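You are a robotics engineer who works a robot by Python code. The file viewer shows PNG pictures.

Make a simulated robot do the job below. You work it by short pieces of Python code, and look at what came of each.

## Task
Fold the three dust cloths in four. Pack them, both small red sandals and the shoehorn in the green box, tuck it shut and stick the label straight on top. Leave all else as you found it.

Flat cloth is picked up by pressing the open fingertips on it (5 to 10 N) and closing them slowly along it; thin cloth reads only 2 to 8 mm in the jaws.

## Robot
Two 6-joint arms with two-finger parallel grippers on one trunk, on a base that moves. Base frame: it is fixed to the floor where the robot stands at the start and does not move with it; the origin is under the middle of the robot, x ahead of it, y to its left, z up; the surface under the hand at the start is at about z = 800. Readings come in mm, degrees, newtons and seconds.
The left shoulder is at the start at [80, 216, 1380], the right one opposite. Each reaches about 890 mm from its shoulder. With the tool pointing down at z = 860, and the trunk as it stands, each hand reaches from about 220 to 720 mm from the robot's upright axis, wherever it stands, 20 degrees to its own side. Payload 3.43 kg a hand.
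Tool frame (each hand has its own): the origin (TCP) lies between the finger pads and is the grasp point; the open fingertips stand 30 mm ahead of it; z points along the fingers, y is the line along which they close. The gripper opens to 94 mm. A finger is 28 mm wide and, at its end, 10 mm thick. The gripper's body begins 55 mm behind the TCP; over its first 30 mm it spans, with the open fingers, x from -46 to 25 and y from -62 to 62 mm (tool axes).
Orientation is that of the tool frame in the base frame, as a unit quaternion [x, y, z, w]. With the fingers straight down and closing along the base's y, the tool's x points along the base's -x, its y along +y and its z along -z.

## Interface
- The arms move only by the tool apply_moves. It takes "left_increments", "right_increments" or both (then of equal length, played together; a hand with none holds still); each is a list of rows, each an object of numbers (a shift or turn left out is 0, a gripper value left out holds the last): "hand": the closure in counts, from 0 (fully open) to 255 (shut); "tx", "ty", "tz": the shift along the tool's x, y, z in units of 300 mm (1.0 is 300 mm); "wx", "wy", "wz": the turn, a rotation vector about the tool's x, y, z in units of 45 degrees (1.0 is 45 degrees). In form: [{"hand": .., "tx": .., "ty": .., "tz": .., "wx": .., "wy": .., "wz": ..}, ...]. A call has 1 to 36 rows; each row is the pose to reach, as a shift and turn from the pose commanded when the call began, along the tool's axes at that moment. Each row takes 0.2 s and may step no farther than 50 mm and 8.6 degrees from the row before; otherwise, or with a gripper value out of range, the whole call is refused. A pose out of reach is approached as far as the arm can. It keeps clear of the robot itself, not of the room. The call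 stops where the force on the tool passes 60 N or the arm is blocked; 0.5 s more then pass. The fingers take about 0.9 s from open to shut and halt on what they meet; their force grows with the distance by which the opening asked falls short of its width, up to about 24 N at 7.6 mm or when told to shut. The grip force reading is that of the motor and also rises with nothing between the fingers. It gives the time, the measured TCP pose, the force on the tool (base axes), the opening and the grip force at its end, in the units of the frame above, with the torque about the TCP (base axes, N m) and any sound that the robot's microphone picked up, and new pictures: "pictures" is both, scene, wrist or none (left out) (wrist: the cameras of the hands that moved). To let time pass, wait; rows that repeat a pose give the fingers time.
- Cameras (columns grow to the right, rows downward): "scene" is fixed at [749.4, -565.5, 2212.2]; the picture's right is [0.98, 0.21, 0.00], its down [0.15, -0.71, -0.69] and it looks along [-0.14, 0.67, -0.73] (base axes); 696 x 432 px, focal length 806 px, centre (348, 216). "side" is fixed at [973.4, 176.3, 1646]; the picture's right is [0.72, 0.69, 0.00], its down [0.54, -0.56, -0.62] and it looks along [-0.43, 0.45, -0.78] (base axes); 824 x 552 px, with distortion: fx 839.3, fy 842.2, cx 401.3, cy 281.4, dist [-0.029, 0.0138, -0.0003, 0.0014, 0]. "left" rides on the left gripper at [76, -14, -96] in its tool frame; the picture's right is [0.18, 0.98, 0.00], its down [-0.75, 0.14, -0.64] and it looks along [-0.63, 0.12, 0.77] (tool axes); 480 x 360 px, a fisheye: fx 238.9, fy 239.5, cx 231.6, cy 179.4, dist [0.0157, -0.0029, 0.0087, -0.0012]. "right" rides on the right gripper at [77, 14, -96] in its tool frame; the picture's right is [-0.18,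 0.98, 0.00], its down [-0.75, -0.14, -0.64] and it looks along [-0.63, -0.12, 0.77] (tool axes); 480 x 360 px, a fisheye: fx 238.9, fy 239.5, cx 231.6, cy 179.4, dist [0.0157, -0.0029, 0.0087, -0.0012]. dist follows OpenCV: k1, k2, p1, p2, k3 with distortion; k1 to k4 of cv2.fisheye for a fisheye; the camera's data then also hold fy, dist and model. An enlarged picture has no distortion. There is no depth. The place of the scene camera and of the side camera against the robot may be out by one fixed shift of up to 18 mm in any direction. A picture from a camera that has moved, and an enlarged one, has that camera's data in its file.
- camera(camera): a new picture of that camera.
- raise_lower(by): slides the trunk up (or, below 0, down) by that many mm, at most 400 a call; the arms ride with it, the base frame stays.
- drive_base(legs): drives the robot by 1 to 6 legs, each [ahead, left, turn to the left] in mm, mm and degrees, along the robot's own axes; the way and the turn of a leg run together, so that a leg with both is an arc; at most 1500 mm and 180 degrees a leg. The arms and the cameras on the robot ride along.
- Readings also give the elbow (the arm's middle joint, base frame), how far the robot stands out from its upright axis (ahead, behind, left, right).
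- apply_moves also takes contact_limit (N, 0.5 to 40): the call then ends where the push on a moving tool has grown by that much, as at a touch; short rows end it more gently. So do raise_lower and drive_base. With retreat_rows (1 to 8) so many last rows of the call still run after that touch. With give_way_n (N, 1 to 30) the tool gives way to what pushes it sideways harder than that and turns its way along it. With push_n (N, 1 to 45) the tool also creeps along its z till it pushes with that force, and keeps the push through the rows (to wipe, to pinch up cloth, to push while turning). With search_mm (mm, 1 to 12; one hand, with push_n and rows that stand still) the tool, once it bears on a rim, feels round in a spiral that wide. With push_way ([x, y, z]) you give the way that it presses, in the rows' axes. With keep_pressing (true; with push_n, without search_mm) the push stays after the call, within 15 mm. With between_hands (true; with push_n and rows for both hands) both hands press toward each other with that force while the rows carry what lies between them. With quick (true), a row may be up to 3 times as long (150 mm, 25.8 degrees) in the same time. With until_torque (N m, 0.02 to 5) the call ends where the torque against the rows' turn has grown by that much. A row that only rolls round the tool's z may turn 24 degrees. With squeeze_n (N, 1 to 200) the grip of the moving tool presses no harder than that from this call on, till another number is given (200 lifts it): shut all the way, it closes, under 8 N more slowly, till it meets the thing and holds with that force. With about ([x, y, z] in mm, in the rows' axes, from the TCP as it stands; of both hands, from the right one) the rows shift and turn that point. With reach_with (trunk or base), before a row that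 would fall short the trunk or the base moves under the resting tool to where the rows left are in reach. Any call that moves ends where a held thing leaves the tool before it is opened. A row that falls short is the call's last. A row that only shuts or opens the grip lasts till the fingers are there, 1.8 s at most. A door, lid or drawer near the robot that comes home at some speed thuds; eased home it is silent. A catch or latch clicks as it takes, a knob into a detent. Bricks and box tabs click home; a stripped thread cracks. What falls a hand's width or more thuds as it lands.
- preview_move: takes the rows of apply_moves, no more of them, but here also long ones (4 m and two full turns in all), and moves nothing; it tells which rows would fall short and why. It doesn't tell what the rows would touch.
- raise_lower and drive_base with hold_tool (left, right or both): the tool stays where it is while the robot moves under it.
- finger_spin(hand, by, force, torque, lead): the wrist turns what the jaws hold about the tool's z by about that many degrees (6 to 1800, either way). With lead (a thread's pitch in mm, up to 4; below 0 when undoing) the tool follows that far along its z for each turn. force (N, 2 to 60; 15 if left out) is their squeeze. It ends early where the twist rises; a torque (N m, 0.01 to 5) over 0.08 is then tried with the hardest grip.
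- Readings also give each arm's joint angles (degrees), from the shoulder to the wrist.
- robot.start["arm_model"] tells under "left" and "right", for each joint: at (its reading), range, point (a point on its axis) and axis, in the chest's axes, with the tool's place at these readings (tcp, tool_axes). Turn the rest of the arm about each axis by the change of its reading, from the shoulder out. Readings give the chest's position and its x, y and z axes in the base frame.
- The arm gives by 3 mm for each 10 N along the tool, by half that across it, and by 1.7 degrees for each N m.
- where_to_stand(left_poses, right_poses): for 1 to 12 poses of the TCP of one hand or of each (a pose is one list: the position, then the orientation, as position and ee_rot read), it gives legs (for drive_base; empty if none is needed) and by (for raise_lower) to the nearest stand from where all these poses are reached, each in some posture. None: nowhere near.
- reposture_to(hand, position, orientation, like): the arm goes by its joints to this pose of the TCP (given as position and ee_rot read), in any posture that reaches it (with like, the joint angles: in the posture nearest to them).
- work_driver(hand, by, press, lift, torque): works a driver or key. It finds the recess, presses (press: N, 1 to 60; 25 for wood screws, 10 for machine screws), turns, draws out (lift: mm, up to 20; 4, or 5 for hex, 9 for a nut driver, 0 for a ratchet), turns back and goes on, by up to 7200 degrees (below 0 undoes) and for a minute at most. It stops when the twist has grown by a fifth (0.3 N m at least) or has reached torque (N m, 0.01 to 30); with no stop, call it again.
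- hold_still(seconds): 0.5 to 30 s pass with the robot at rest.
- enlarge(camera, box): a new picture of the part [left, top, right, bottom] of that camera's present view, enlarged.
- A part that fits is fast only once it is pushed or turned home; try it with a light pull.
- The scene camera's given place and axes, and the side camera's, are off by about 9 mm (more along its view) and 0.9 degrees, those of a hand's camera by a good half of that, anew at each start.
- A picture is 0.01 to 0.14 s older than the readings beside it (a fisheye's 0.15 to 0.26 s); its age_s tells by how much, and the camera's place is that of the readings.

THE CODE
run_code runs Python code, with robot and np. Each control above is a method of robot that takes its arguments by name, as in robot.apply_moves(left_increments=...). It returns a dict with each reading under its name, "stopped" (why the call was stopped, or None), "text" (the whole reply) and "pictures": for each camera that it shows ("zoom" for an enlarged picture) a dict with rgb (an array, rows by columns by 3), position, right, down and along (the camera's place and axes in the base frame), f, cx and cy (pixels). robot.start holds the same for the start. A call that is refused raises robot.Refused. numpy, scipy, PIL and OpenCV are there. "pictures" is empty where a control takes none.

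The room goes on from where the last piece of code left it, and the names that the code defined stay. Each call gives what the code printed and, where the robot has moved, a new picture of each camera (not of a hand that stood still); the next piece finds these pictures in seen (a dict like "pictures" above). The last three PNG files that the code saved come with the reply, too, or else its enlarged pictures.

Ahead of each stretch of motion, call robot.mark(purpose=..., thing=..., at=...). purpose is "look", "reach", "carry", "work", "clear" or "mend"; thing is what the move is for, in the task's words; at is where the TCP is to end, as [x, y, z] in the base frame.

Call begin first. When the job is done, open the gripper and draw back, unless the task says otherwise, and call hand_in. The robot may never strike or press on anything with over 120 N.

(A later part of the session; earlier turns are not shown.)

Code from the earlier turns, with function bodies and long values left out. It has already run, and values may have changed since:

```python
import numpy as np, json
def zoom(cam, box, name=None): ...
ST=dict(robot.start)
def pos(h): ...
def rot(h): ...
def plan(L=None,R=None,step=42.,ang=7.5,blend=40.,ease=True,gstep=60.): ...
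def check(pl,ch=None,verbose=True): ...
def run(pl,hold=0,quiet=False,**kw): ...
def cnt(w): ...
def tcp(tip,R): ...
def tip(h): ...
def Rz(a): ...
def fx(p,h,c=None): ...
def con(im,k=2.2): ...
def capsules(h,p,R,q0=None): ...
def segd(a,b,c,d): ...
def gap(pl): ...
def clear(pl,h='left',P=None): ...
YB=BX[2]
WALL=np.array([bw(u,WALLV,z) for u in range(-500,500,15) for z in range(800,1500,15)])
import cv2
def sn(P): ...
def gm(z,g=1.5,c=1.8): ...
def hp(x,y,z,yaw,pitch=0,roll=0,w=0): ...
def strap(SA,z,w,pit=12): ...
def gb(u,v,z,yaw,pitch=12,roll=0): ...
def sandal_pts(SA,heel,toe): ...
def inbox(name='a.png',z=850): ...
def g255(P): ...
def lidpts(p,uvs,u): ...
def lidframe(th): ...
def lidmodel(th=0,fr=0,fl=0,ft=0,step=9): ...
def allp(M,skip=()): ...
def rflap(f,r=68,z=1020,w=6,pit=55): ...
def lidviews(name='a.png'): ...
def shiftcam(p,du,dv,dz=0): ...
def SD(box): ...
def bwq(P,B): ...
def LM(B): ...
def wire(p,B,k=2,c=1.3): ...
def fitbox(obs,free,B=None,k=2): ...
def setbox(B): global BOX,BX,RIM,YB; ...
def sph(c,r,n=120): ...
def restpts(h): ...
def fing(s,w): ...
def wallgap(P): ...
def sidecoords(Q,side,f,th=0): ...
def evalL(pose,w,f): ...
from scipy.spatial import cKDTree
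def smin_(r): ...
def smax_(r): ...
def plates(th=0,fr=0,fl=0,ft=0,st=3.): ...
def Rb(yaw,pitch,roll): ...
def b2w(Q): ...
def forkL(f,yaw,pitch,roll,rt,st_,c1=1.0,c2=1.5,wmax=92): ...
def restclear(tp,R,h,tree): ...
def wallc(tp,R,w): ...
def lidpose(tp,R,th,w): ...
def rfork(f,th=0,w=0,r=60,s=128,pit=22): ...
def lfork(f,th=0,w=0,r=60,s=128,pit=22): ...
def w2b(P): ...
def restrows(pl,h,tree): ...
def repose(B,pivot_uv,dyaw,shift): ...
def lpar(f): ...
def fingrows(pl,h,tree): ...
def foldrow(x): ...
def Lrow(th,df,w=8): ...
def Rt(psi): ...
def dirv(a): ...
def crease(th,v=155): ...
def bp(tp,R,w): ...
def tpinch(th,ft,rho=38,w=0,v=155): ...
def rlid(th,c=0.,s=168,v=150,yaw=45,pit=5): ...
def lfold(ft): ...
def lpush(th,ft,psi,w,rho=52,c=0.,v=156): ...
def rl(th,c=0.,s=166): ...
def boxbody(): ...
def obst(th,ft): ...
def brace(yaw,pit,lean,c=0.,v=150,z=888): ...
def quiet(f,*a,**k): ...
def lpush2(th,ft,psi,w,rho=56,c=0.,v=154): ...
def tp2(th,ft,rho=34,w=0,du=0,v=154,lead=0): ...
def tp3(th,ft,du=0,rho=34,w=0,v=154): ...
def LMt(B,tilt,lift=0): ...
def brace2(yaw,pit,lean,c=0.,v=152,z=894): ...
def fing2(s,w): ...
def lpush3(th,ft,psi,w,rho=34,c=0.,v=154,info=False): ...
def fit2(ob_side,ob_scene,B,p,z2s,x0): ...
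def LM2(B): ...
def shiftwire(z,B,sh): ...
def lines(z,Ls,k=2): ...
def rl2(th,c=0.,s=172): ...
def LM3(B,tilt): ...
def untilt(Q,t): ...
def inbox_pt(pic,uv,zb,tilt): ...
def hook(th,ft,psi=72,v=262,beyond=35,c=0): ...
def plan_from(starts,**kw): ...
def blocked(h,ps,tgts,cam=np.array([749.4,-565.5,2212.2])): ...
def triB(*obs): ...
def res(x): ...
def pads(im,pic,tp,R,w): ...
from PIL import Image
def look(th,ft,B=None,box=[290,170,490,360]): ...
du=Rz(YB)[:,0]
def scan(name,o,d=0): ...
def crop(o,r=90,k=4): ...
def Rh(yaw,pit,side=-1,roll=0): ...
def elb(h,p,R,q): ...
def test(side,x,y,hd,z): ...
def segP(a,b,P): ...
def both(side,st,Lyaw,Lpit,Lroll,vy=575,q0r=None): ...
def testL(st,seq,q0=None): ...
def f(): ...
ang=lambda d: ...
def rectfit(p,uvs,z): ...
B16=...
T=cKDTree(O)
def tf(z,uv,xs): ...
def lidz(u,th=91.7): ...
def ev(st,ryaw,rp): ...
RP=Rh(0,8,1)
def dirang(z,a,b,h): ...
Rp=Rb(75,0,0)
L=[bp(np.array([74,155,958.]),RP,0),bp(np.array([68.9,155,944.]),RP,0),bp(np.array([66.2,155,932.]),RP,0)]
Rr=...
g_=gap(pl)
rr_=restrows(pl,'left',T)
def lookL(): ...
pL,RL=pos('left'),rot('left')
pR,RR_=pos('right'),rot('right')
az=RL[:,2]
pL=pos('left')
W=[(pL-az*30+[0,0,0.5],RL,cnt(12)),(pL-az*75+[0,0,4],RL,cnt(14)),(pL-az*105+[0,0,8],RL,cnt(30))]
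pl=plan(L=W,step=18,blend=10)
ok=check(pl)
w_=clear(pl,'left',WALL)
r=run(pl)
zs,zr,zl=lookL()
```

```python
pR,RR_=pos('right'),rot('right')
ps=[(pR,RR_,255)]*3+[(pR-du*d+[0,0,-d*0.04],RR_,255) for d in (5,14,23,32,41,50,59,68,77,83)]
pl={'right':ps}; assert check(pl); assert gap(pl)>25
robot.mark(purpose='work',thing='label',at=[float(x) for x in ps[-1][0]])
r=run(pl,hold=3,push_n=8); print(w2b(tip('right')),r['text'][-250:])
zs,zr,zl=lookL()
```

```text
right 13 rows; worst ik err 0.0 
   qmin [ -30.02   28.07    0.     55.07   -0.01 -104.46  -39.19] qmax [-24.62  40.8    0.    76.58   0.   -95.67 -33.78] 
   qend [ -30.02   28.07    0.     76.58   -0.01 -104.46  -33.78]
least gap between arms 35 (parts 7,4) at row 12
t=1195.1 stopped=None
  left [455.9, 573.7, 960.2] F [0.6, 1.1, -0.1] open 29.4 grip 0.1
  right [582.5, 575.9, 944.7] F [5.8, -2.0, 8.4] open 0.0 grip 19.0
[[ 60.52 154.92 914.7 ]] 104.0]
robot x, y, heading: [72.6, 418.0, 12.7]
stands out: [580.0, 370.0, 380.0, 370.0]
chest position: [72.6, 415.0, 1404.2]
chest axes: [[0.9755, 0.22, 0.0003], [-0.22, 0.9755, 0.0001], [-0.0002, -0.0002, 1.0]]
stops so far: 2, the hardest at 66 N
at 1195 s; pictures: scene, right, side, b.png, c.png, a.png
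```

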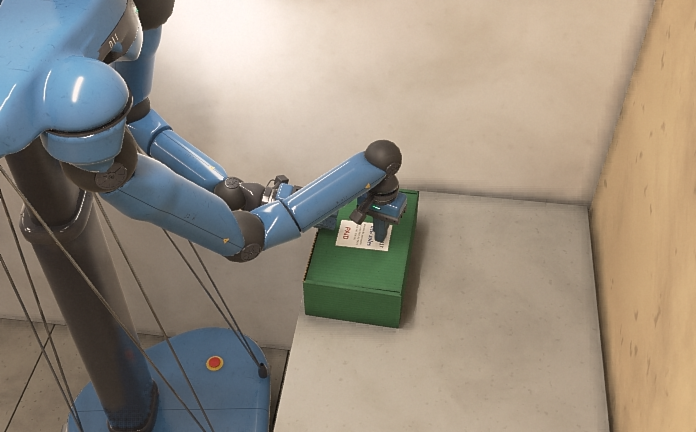

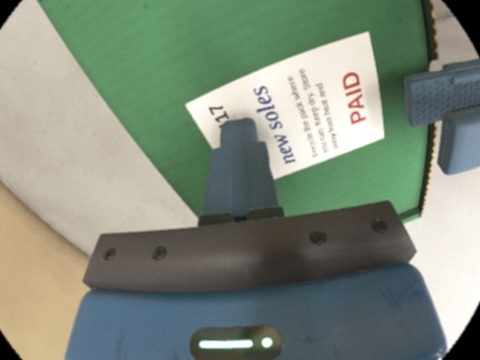

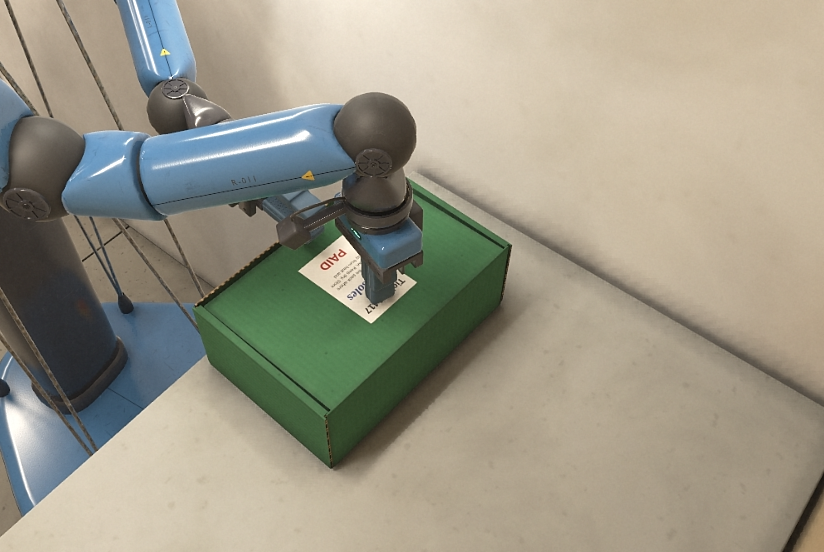

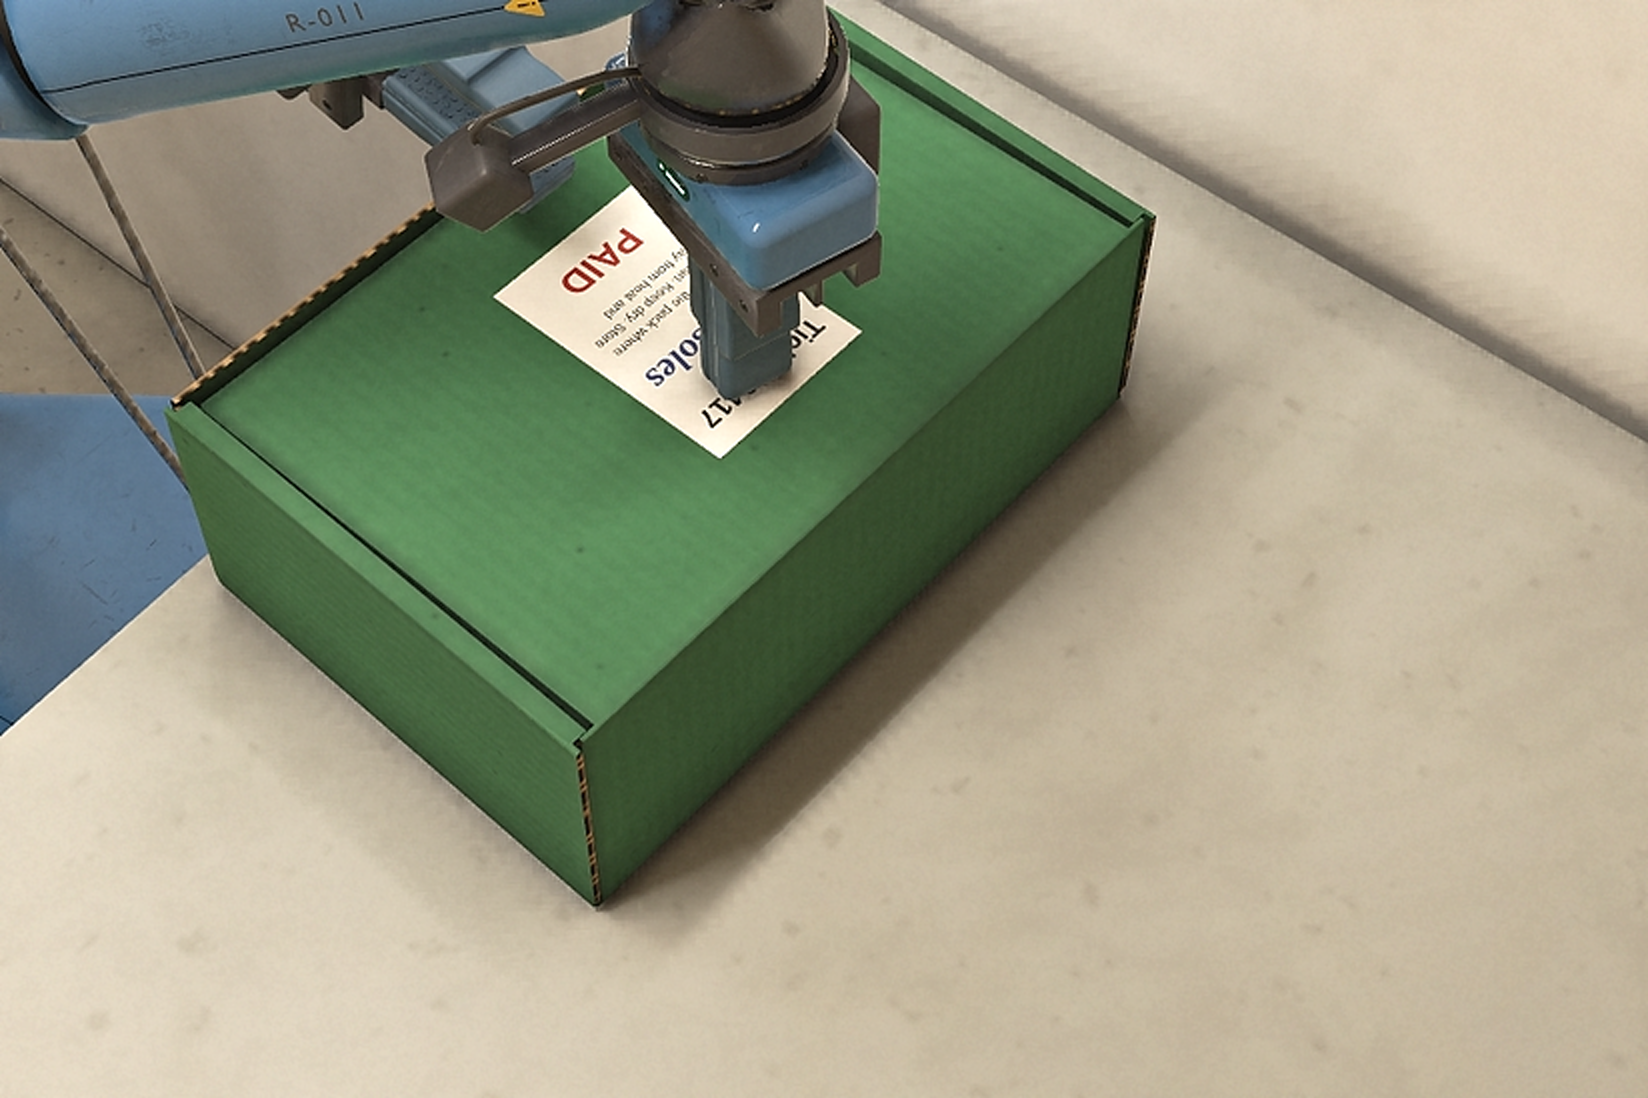

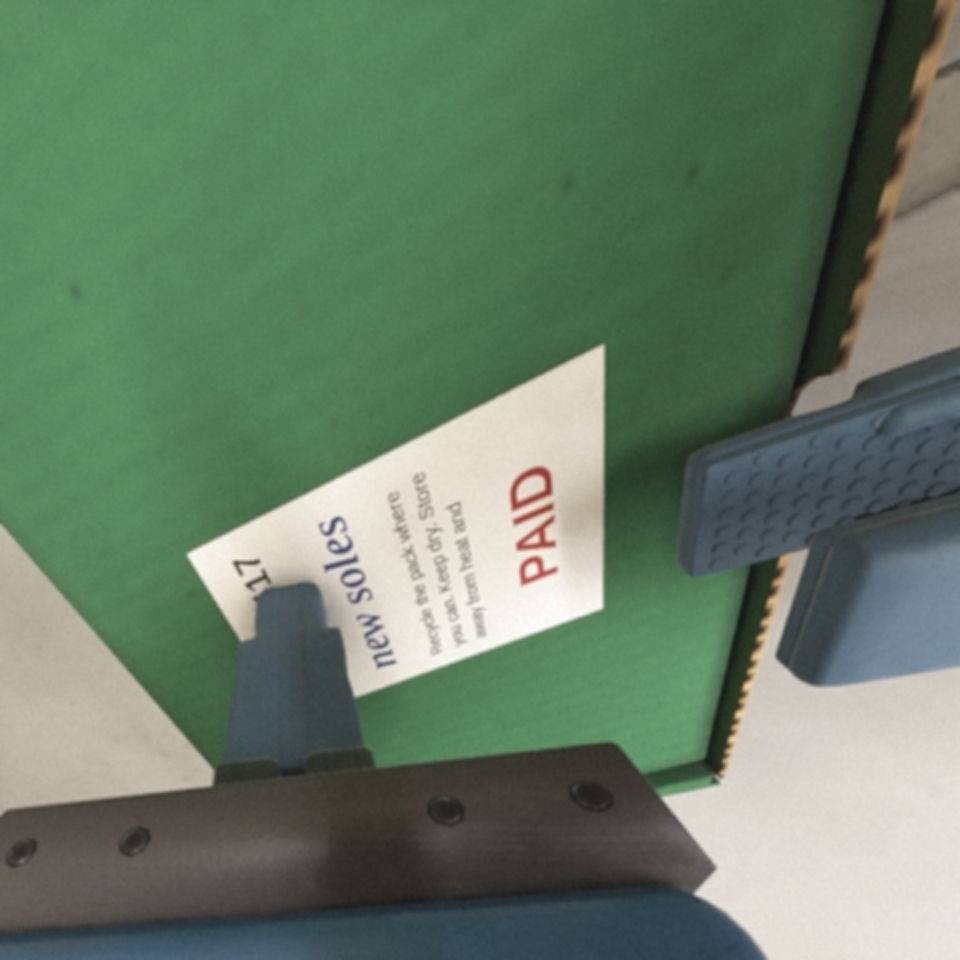

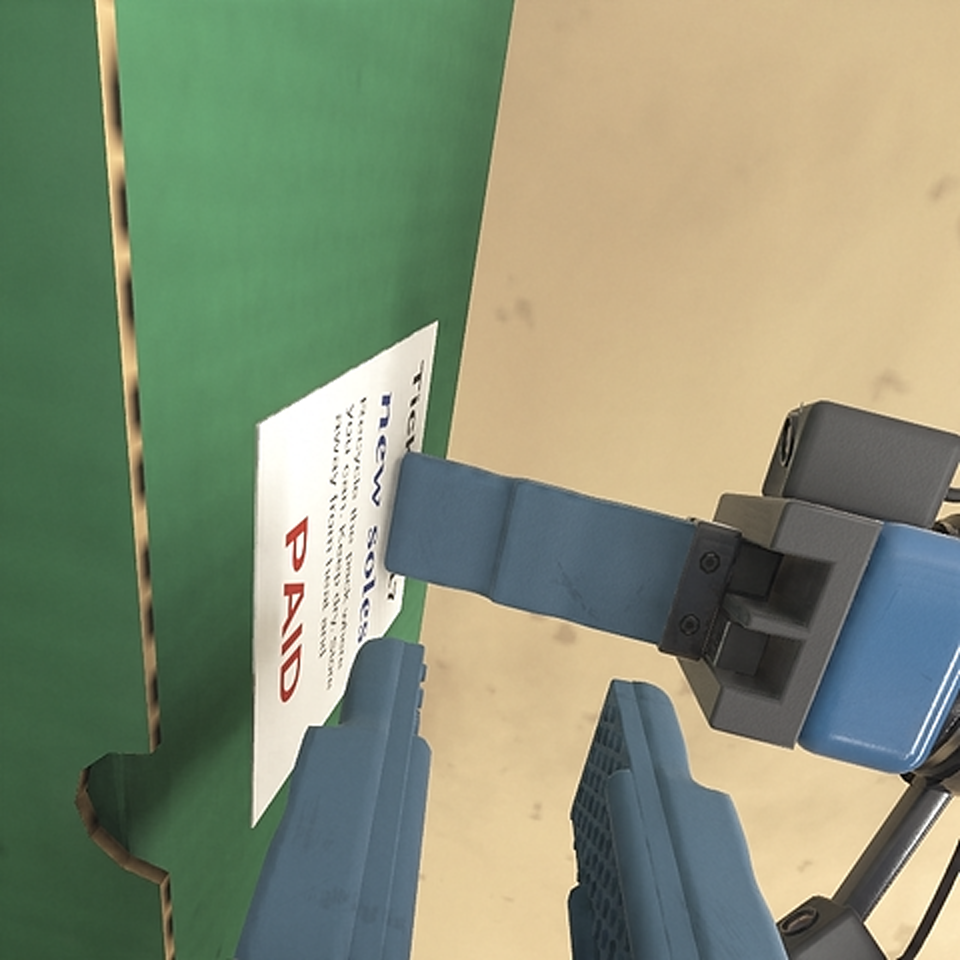

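```python
pR,RR_=pos('right'),rot('right'); dv=Rz(YB)[:,1]
ps=[(pR+du*d+dv*d*0.22,RR_,255) for d in (3,9,17,25,33,41,47,50)]
pl={'right':ps}; assert check(pl); assert gap(pl)>25
robot.mark(purpose='mend',thing='green box, back from the table edge',at=[float(x) for x in ps[-1][0]])
r=run(pl,hold=1,push_n=8); print(tip('right'))
zs,zr,zl=lookL()
```

```text
right 8 rows; worst ik err 0.0 
   qmin [ -29.81   28.58    0.     62.71   -0.18 -104.12  -36.21] qmax [-27.45  36.53   0.    76.31  -0.15 -98.46 -33.88] 
   qend [-27.45  36.53   0.    62.71  -0.15 -98.46 -36.21]
least gap between arms 40 (parts 7,4) at row 0
t=1197.1 stopped=None
  left [454.9, 573.6, 960.7] F [0.1, 0.5, 1.5] open 29.4 grip 0.1
  right [628.5, 587.7, 945.0] F [-4.7, -2.0, 10.2] open 0.0 grip 19.0
[628.59 587.77 915.  ]
at 1197 s; pictures: scene, right, side, b.png, c.png, a.png
```

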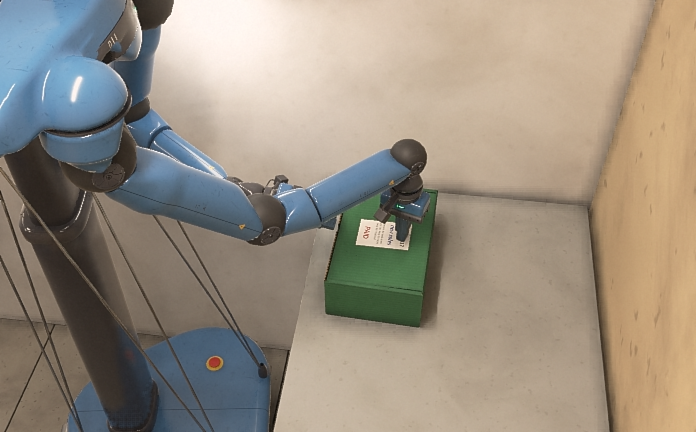

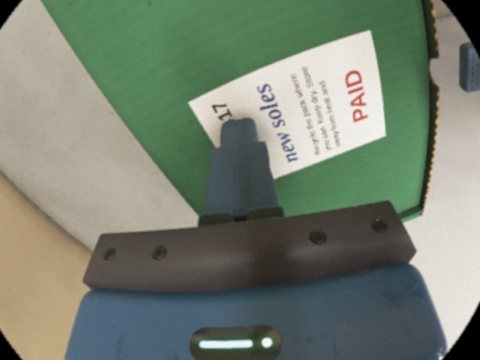

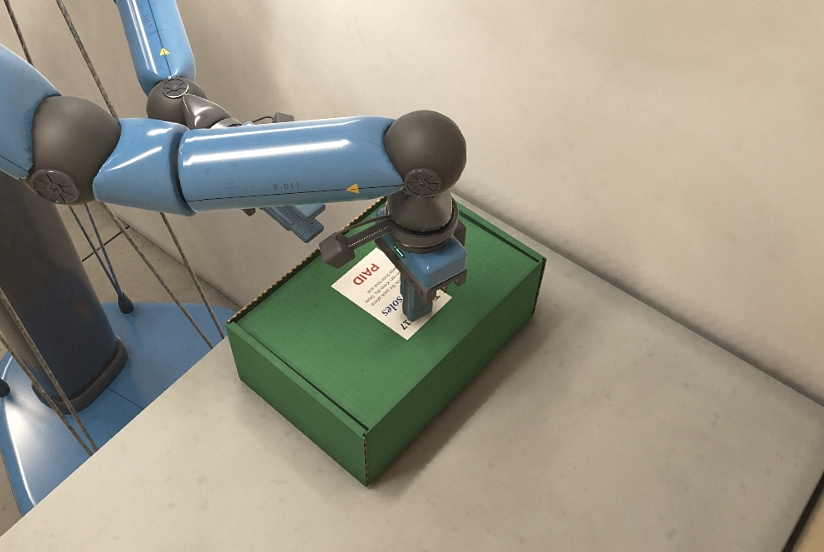

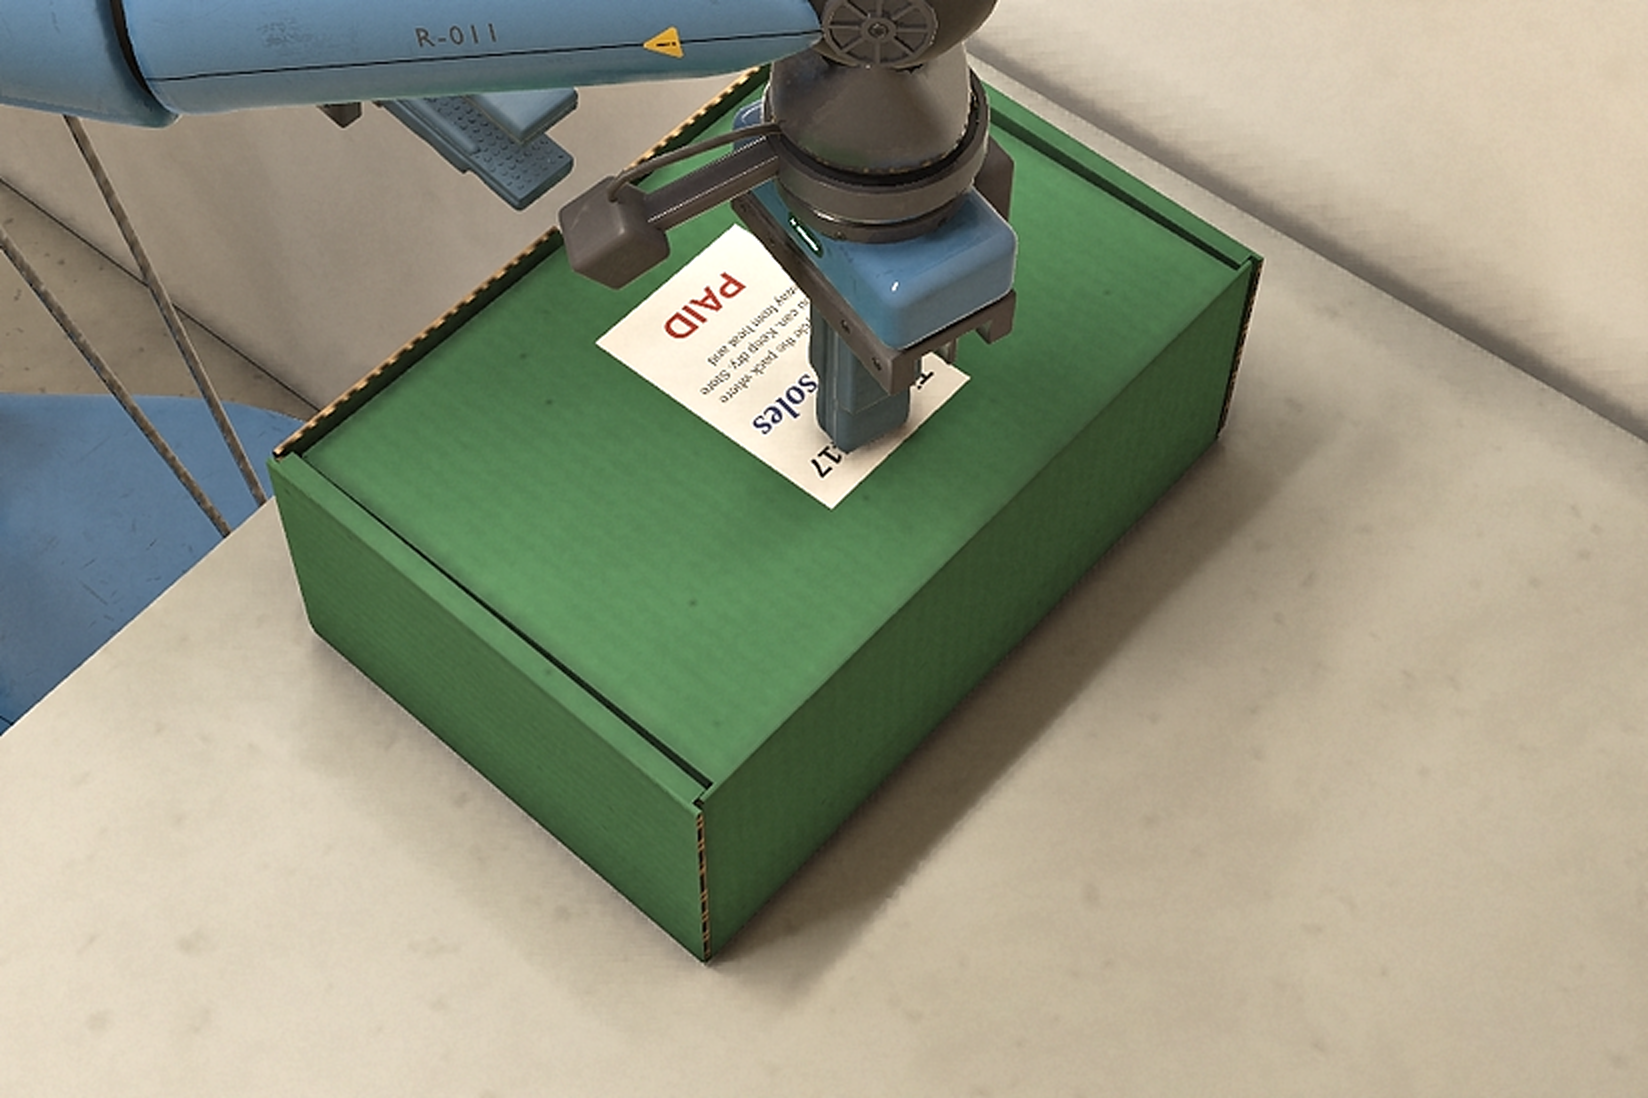

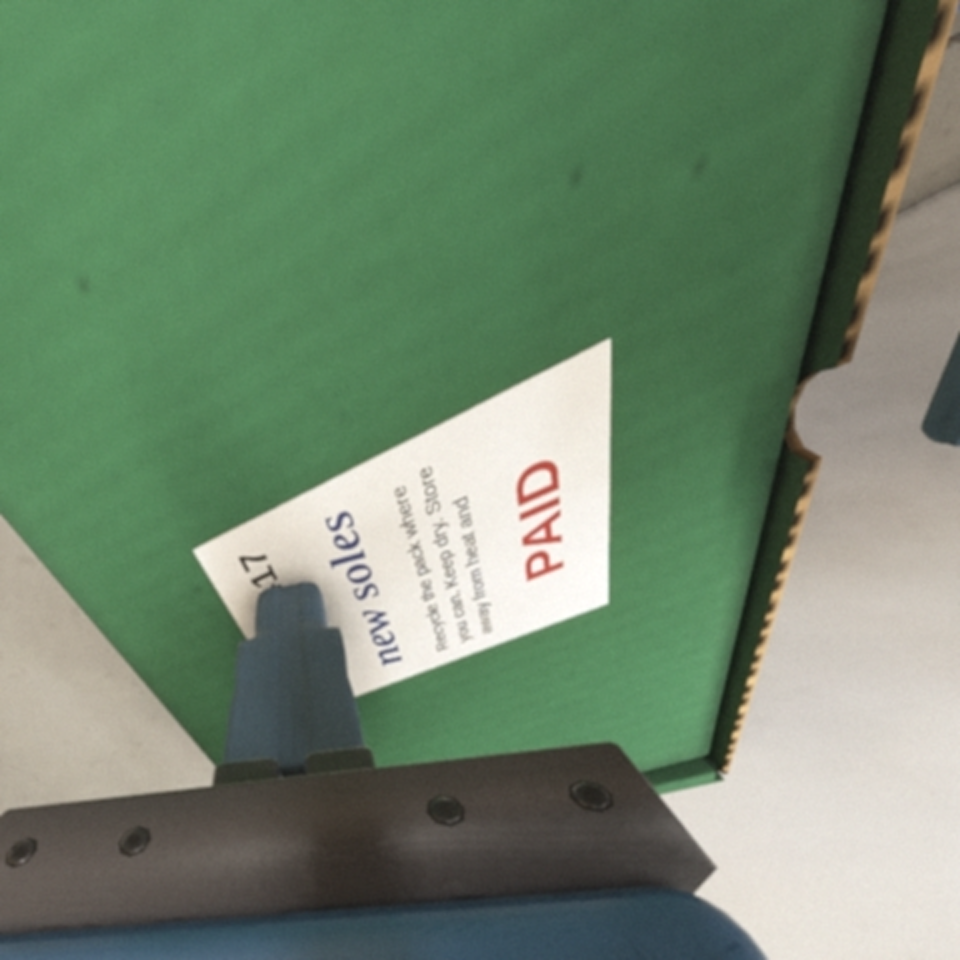

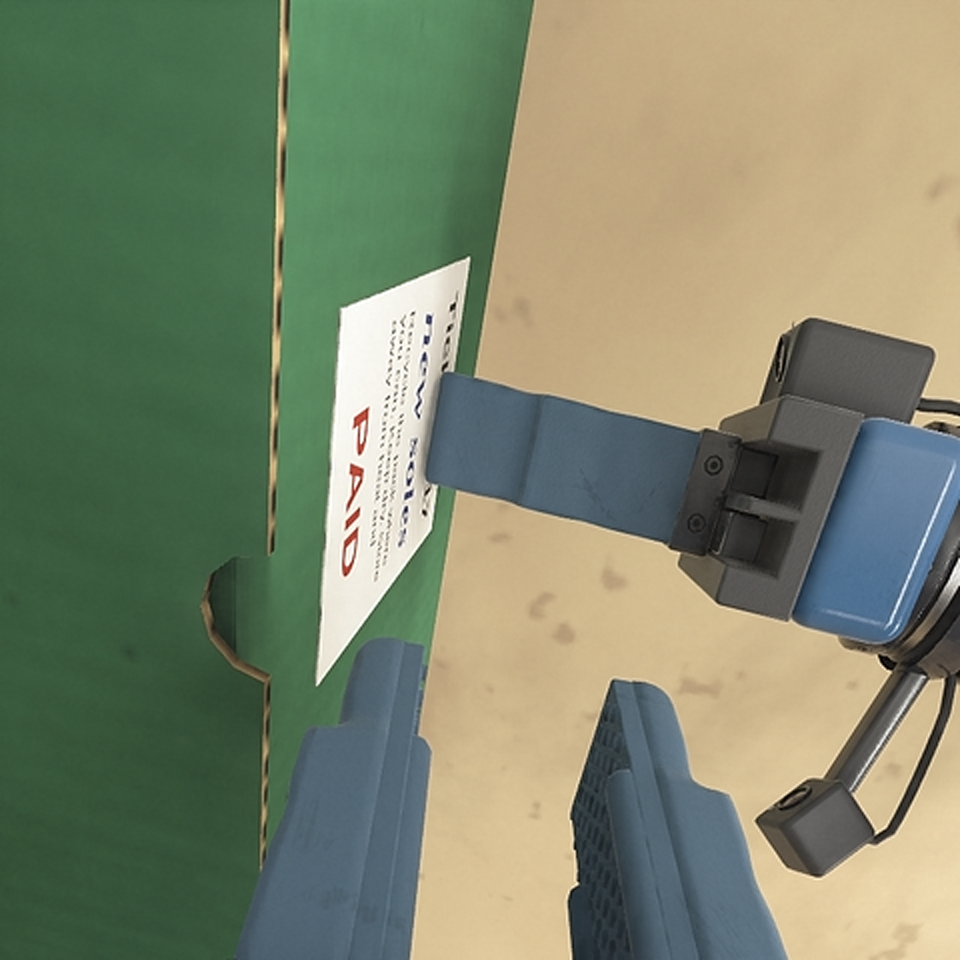

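```python
B17=dict(B16); o_=tip('right')-Rz(YB)@[140.7,154.1,0]; B17.update(x=o_[0],y=o_[1],th=92); setbox(B17); O=obst(90,90); T=cKDTree(O); BOXW=b2w(O); print(o_)
pL,RL=pos('left'),rot('left'); pR,RR_=pos('right'),rot('right')
Lb=(np.array([418,556,948.]),Rz(YB)@Rh(0,14,1),cnt(60))
L=[(pL+(Lb[0]-pL)*0.15,RL,cnt(34)),(pL+(Lb[0]-pL)*0.7,None,cnt(50)),Lb]
Rr=[(pR-du*3+[0,0,13],RR_,255),(pR-du*42+[0,0,13],RR_,255),(pR-du*43+[0,0,6],RR_,255)]
pl=plan(L=L,R=Rr,step=14,blend=6); ok=check(pl); g_=gap(pl); w_=clear(pl,'left',WALL); print(fingrows(pl,'left',T))
assert ok and g_>25 and w_>25
robot.mark(purpose='reach',thing='label',at=[float(x) for x in Rr[-1][0]])
r=run(pl); print(w2b(tip('right')))
def dab(u):
    t=w2b(tip('right'))[0]; R_=rot('right')
    ps=[(tcp(b2w([u,154,z_])[0],R_),R_,255) for z_ in (t[2]-2,915.0-(141-u)*0.036)]
    robot.mark(purpose='work',thing='label',at=[float(x) for x in ps[-1][0]])
    r=run({'right':ps},hold=5,push_n=9); print(w2b(tip('right'))); return r
r=dab(101)
```

```text
[491.37 430.57 915.  ]
left 6 rows; worst ik err 0.0 
   qmin [-50.65 -32.09   0.   110.56 -90.38 -38.95  -4.89] qmax [-39.78 -29.09   0.   114.22 -77.32 -28.16   6.22] 
   qend [-50.65 -32.09   0.   114.22 -77.32 -38.95  -4.89]
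right 6 rows; worst ik err 0.0 
   qmin [ -30.48   30.47    0.     63.98    0.01 -105.02  -36.24] qmax [ -27.65   36.39    0.     74.55    0.02 -100.22  -33.41] 
   qend [ -30.48   30.47    0.     74.19    0.01 -104.51  -33.41]
least gap between arms 82 (parts 7,4) at row 3
left arm to obstacle: 12 (part 0, row 5)
[19. 20. 24. 30. 40. 48.]
Traceback (most recent call last):
  File "code629", line 7, in <module>
    assert ok and g_>25 and w_>25
           ^^^^^^^^^^^^^^^^^^^^^^
AssertionError
at 1197 s; pictures: none, as the robot has not moved
```

```python
P63=(tcp(b2w([63,154,912])[0],RR_),RR_,255); CR=capsules('right',*P63[:2])
for x,y,z,yw,pt in [(455,574,961,0,8),(435,560,950,6,12),(430,555,945,10,14),(425,545,945,10,14),(435,550,935,8,14),(425,560,940,15,14)]:
    R_=Rz(YB)@Rh(yw,pt,1); CL=capsules('left',np.array([x,y,z],float),R_)
    print((x,y,z,yw,pt),'gap',round(min(segd(a,b,c,d)-r1-r2 for a,b,r1 in CL for c,d,r2 in CR)),'wall',round(min(segP(a,b,WALL)-r for a,b,r in CL)))
```

```text
(455, 574, 961, 0, 8) gap 19 wall 48
(435, 560, 950, 6, 12) gap 44 wall 25
(430, 555, 945, 10, 14) gap 52 wall 24
(425, 545, 945, 10, 14) gap 60 wall 22
(435, 550, 935, 8, 14) gap 60 wall 29
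(425, 560, 940, 15, 14) gap 57 wall 27
at 1197 s; pictures: none, as the robot has not moved
```

```python
Lb=(np.array([438,556,948.]),Rz(YB)@Rh(2,8,1),cnt(34))
L=[(pL+(Lb[0]-pL)*0.2,RL,cnt(30)),(pL+(Lb[0]-pL)*0.8,None,cnt(33)),Lb]
pl=plan(L=L,R=Rr,step=14,blend=6); ok=check(pl); g_=gap(pl); w_=clear(pl,'left',WALL); f_=fingrows(pl,'left',T); print(f_)
CL=capsules('left',*Lb[:2]); g63=min(segd(a,b,c,d)-r1-r2 for a,b,r1 in CL for c,d,r2 in CR); print(g63)
assert ok and g_>25 and w_>28 and g63>30 and f_.min()>10
robot.mark(purpose='reach',thing='label',at=[float(x) for x in Rr[-1][0]])
r=run(pl); print(w2b(tip('right')))
def dab(u):
    t=w2b(tip('right'))[0]; R_=rot('right')
    ps=[(tcp(b2w([u,154,z_])[0],R_),R_,255) for z_ in (t[2]-2,915.0-(141-u)*0.036)]
    robot.mark(purpose='work',thing='label',at=[float(x) for x in ps[-1][0]])
    r=run({'right':ps},hold=6,push_n=9); print(w2b(tip('right'))); return r
r=dab(101)
zs,zr,zl=lookL()
```

```text
left 6 rows; worst ik err 0.0 
   qmin [-49.17 -29.13   0.   108.49 -89.98 -39.27   2.07] qmax [-39.68 -28.55   0.   110.86 -87.86 -28.06   6.05] 
   qend [-49.17 -28.55   0.   108.49 -89.51 -39.27   6.05]
right 6 rows; worst ik err 0.0 
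   qmin [ -30.48   30.47    0.     63.86    0.01 -105.26  -36.25] qmax [ -27.64   36.4     0.     74.63    0.02 -100.11  -33.41] 
   qend [ -30.48   30.47    0.     74.19    0.01 -104.51  -33.41]
least gap between arms 73 (parts 7,4) at row 5
left arm to obstacle: 28 (part 0, row 5)
[19. 19. 19. 20. 22. 24.]
44.870276548558095
Traceback (most recent call last):
  File "code631", line 5, in <module>
    assert ok and g_>25 and w_>28 and g63>30 and f_.min()>10
           ^^^^^^^^^^^^^^^^^^^^^^^^^^^^^^^^^^^^^^^^^^^^^^^^^
AssertionError
at 1197 s; pictures: none, as the robot has not moved
```

```python
best=[]
for x in (436,442,448):
  for y in (565,575,590):
    for z in (935,948):
      for yw in (-4,0):
        R_=Rz(YB)@Rh(yw,8,1); p_=np.array([x,y,z],float); CL=capsules('left',p_,R_)
        best.append((x,y,z,yw,round(min(segd(a,b,c,d)-r1-r2 for a,b,r1 in CL for c,d,r2 in CR)),round(min(segP(a,b,WALL)-r for a,b,r in CL))))
best=[b for b in best if b[4]>=34 and b[0]<=442]; best.sort(key=lambda b:-b[5]); print(best[:5]); b=best[0]
Lb=(np.array(b[:3],float),Rz(YB)@Rh(b[3],8,1),cnt(34))
L=[(pL+(Lb[0]-pL)*0.2,RL,cnt(30)),(pL+(Lb[0]-pL)*0.8,None,cnt(33)),Lb]
pl=plan(L=L,R=Rr,step=14,blend=6); ok=check(pl,verbose=False); g_=gap(pl); w_=clear(pl,'left',WALL); f_=fingrows(pl,'left',T); print(f_)
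assert ok and g_>25 and w_>28 and f_.min()>10
robot.mark(purpose='reach',thing='label',at=[float(x) for x in Rr[-1][0]])
r=run(pl); print(w2b(tip('right')))
def dab(u):
    t=w2b(tip('right'))[0]; R_=rot('right')
    ps=[(tcp(b2w([u,154,z_])[0],R_),R_,255) for z_ in (t[2]-2,915.0-(141-u)*0.036)]
    robot.mark(purpose='work',thing='label',at=[float(x) for x in ps[-1][0]])
    r=run({'right':ps},hold=6,push_n=9); print(w2b(tip('right'))); return r
r=dab(101)
zs,zr,zl=lookL()
```

```text
[(442, 590, 935, -4, 44, 65), (436, 590, 935, -4, 48, 62), (436, 590, 948, -4, 37, 61), (442, 590, 935, 0, 44, 52), (442, 575, 935, -4, 47, 51)]
least gap between arms 72 (parts 7,4) at row 5
left arm to obstacle: 47 (part 0, row 0)
[18. 15. 14. 14. 16. 17.]
t=1199.0 stopped=None
  left [443.4, 590.3, 933.6] F [0.2, 0.9, 0.4] open 32.4 grip 0.0
  right [587.6, 587.3, 947.4] F [0.4, -1.1, 1.8] open 0.0 grip 18.9
[[ 99.8  154.61 917.4 ]]
t=1200.7 stopped=None
  left [442.5, 589.9, 934.0] F [0.5, 1.8, 1.0] open 32.4 grip 0.1
  right [588.3, 586.3, 943.4] F [-0.7, -2.3, 8.5] open 0.0 grip 19.0
[[100.57 153.67 913.4 ]]
at 1201 s; pictures: scene, right, left, side, b.png, c.png, a.png
```

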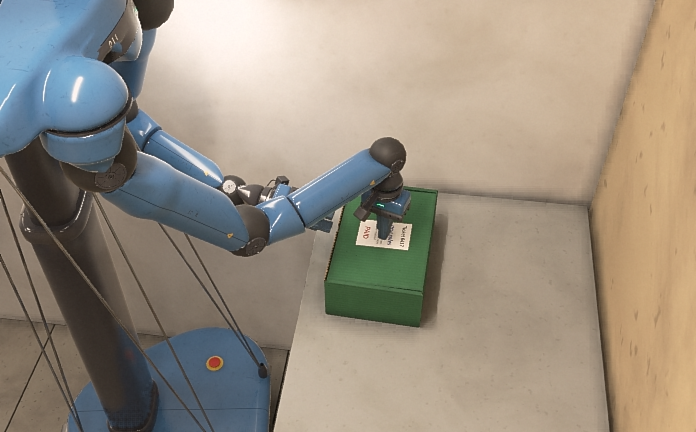

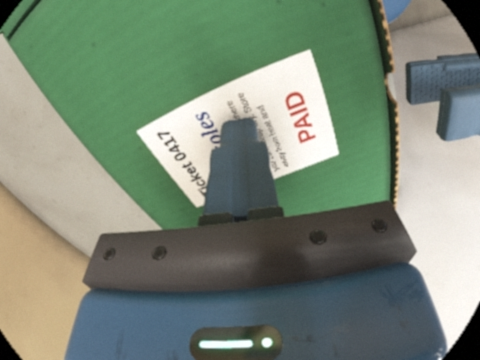

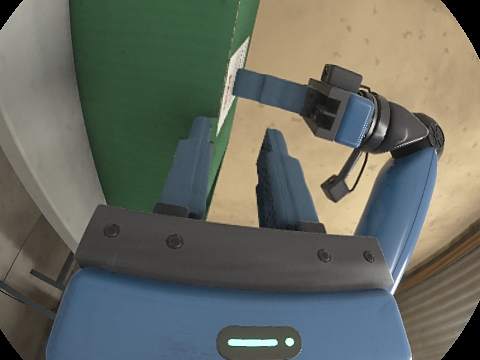

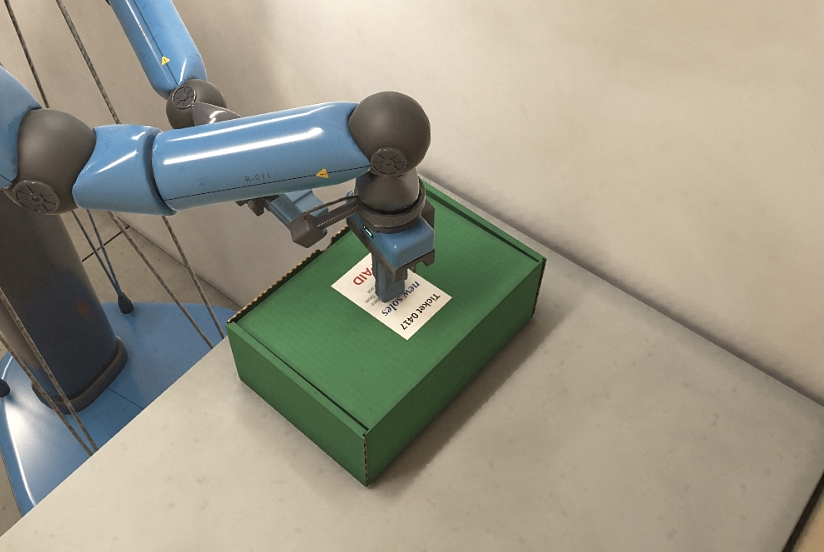

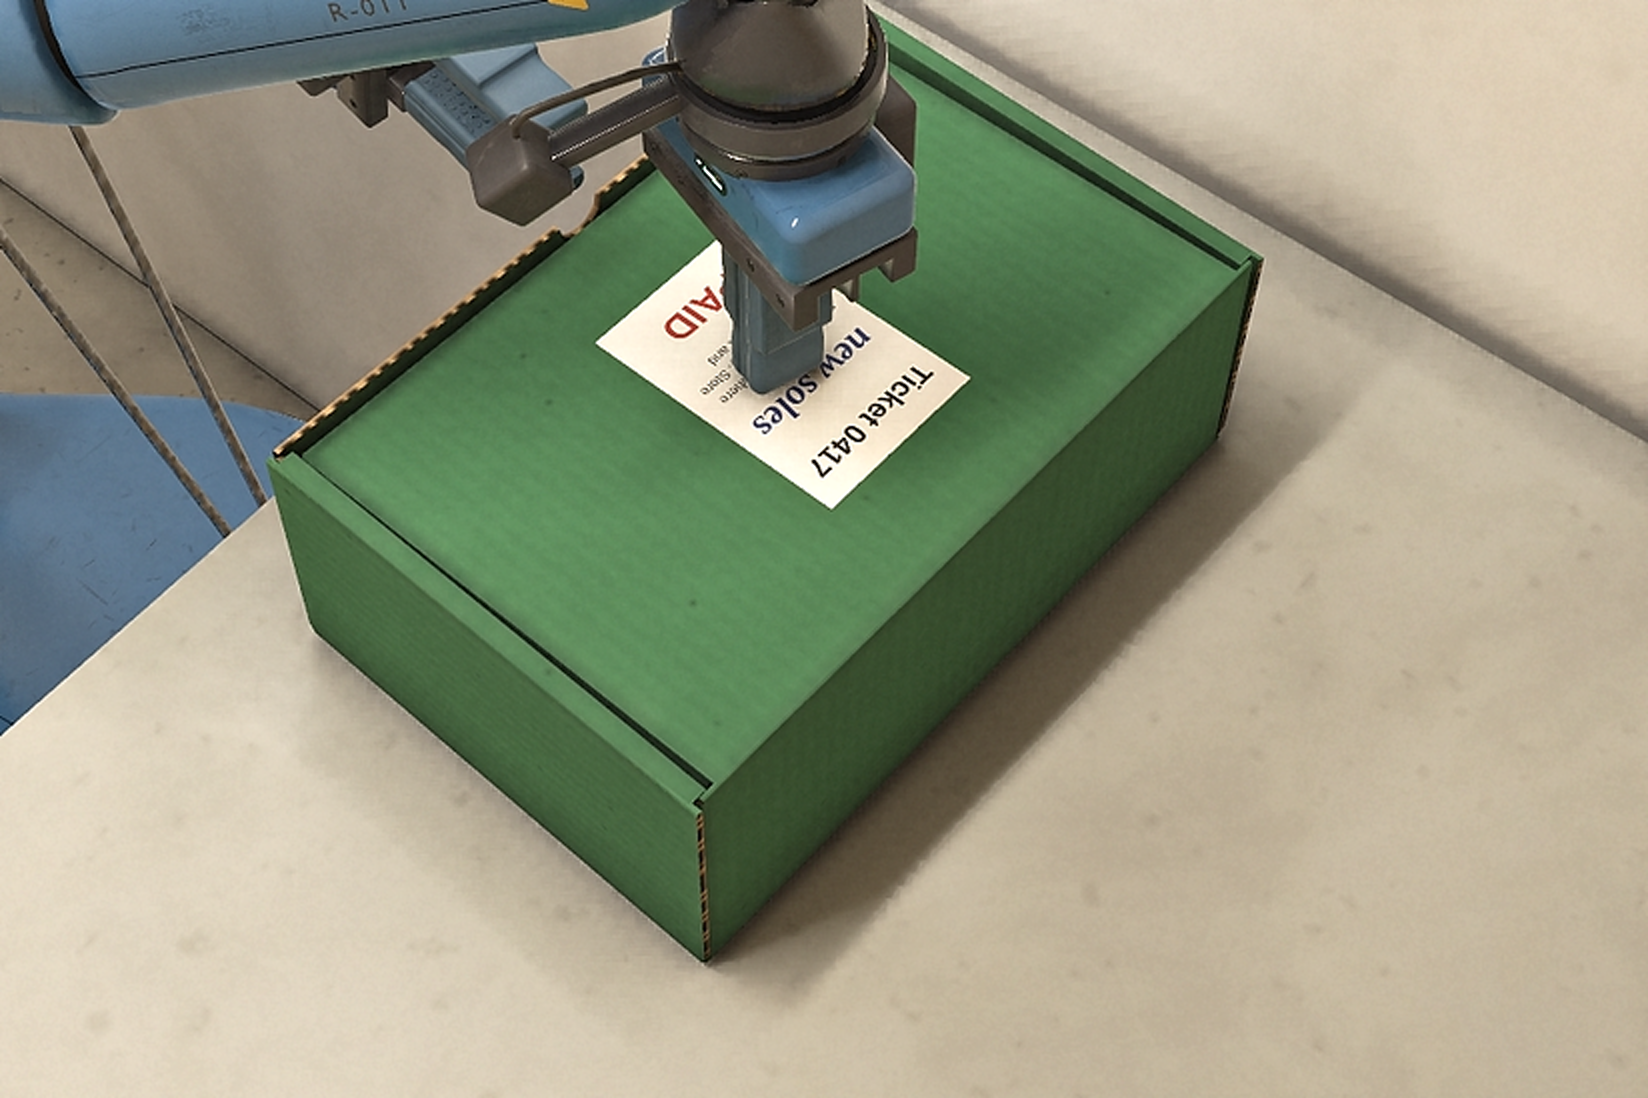

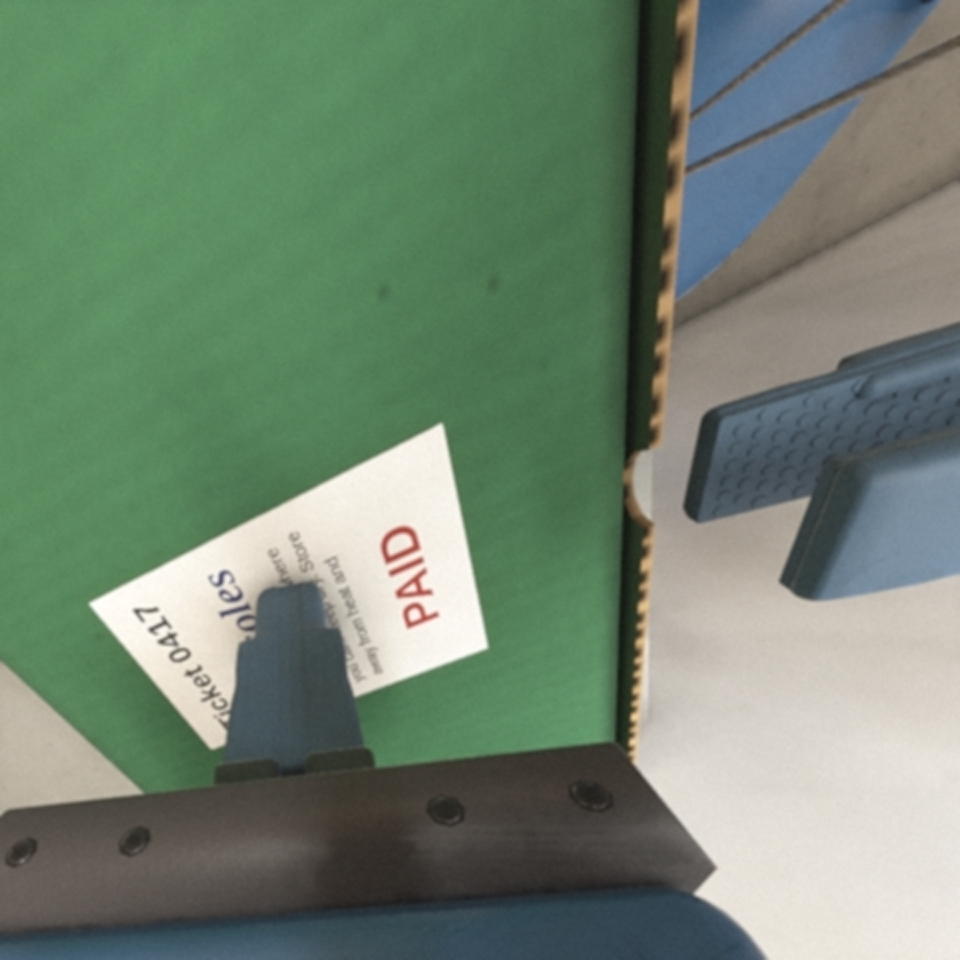

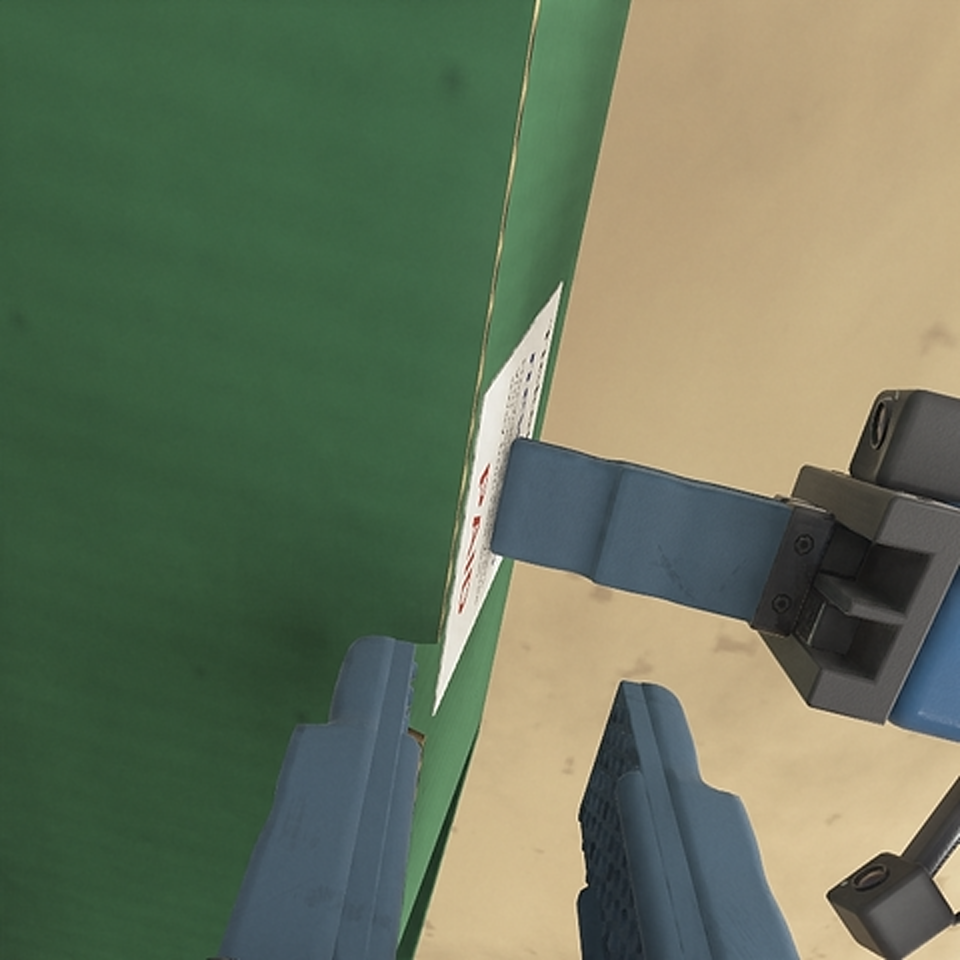

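```python
pR,RR_=pos('right'),rot('right')
Rr=[(pR-du*2+[0,0,12],RR_,255),(pR-du*38+[0,0,12],RR_,255),(pR-du*39+[0,0,5.5],RR_,255)]
pl=plan(R=Rr,step=14,blend=6); assert check(pl); assert gap(pl)>25
robot.mark(purpose='reach',thing='label',at=[float(x) for x in Rr[-1][0]])
r=run(pl); print(w2b(tip('right')))
r=dab(62)
```

```text
right 5 rows; worst ik err 0.0 
   qmin [ -33.24   25.64    0.     74.18   -0.05 -107.8   -33.45] qmax [ -30.36   30.37    0.     82.1    -0.03 -104.15  -30.58] 
   qend [ -33.24   25.64    0.     81.8    -0.05 -107.04  -30.58]
least gap between arms 49 (parts 7,7) at row 4
t=1202.1 stopped=None
  left [442.7, 590.2, 933.9] F [1.2, 2.1, 1.1] open 32.4 grip 0.1
  right [548.9, 585.3, 945.8] F [2.1, 0.3, 1.7] open 0.0 grip 18.8
[[ 61.07 153.48 915.8 ]]
t=1204.0 stopped=None
  left [442.2, 589.8, 934.1] F [0.7, 2.3, 1.0] open 32.4 grip 0.0
  right [550.2, 585.7, 941.9] F [0.7, -2.0, 7.9] open 0.0 grip 18.8
[[ 62.47 153.92 911.9 ]]
at 1204 s; pictures: scene, right, side
```

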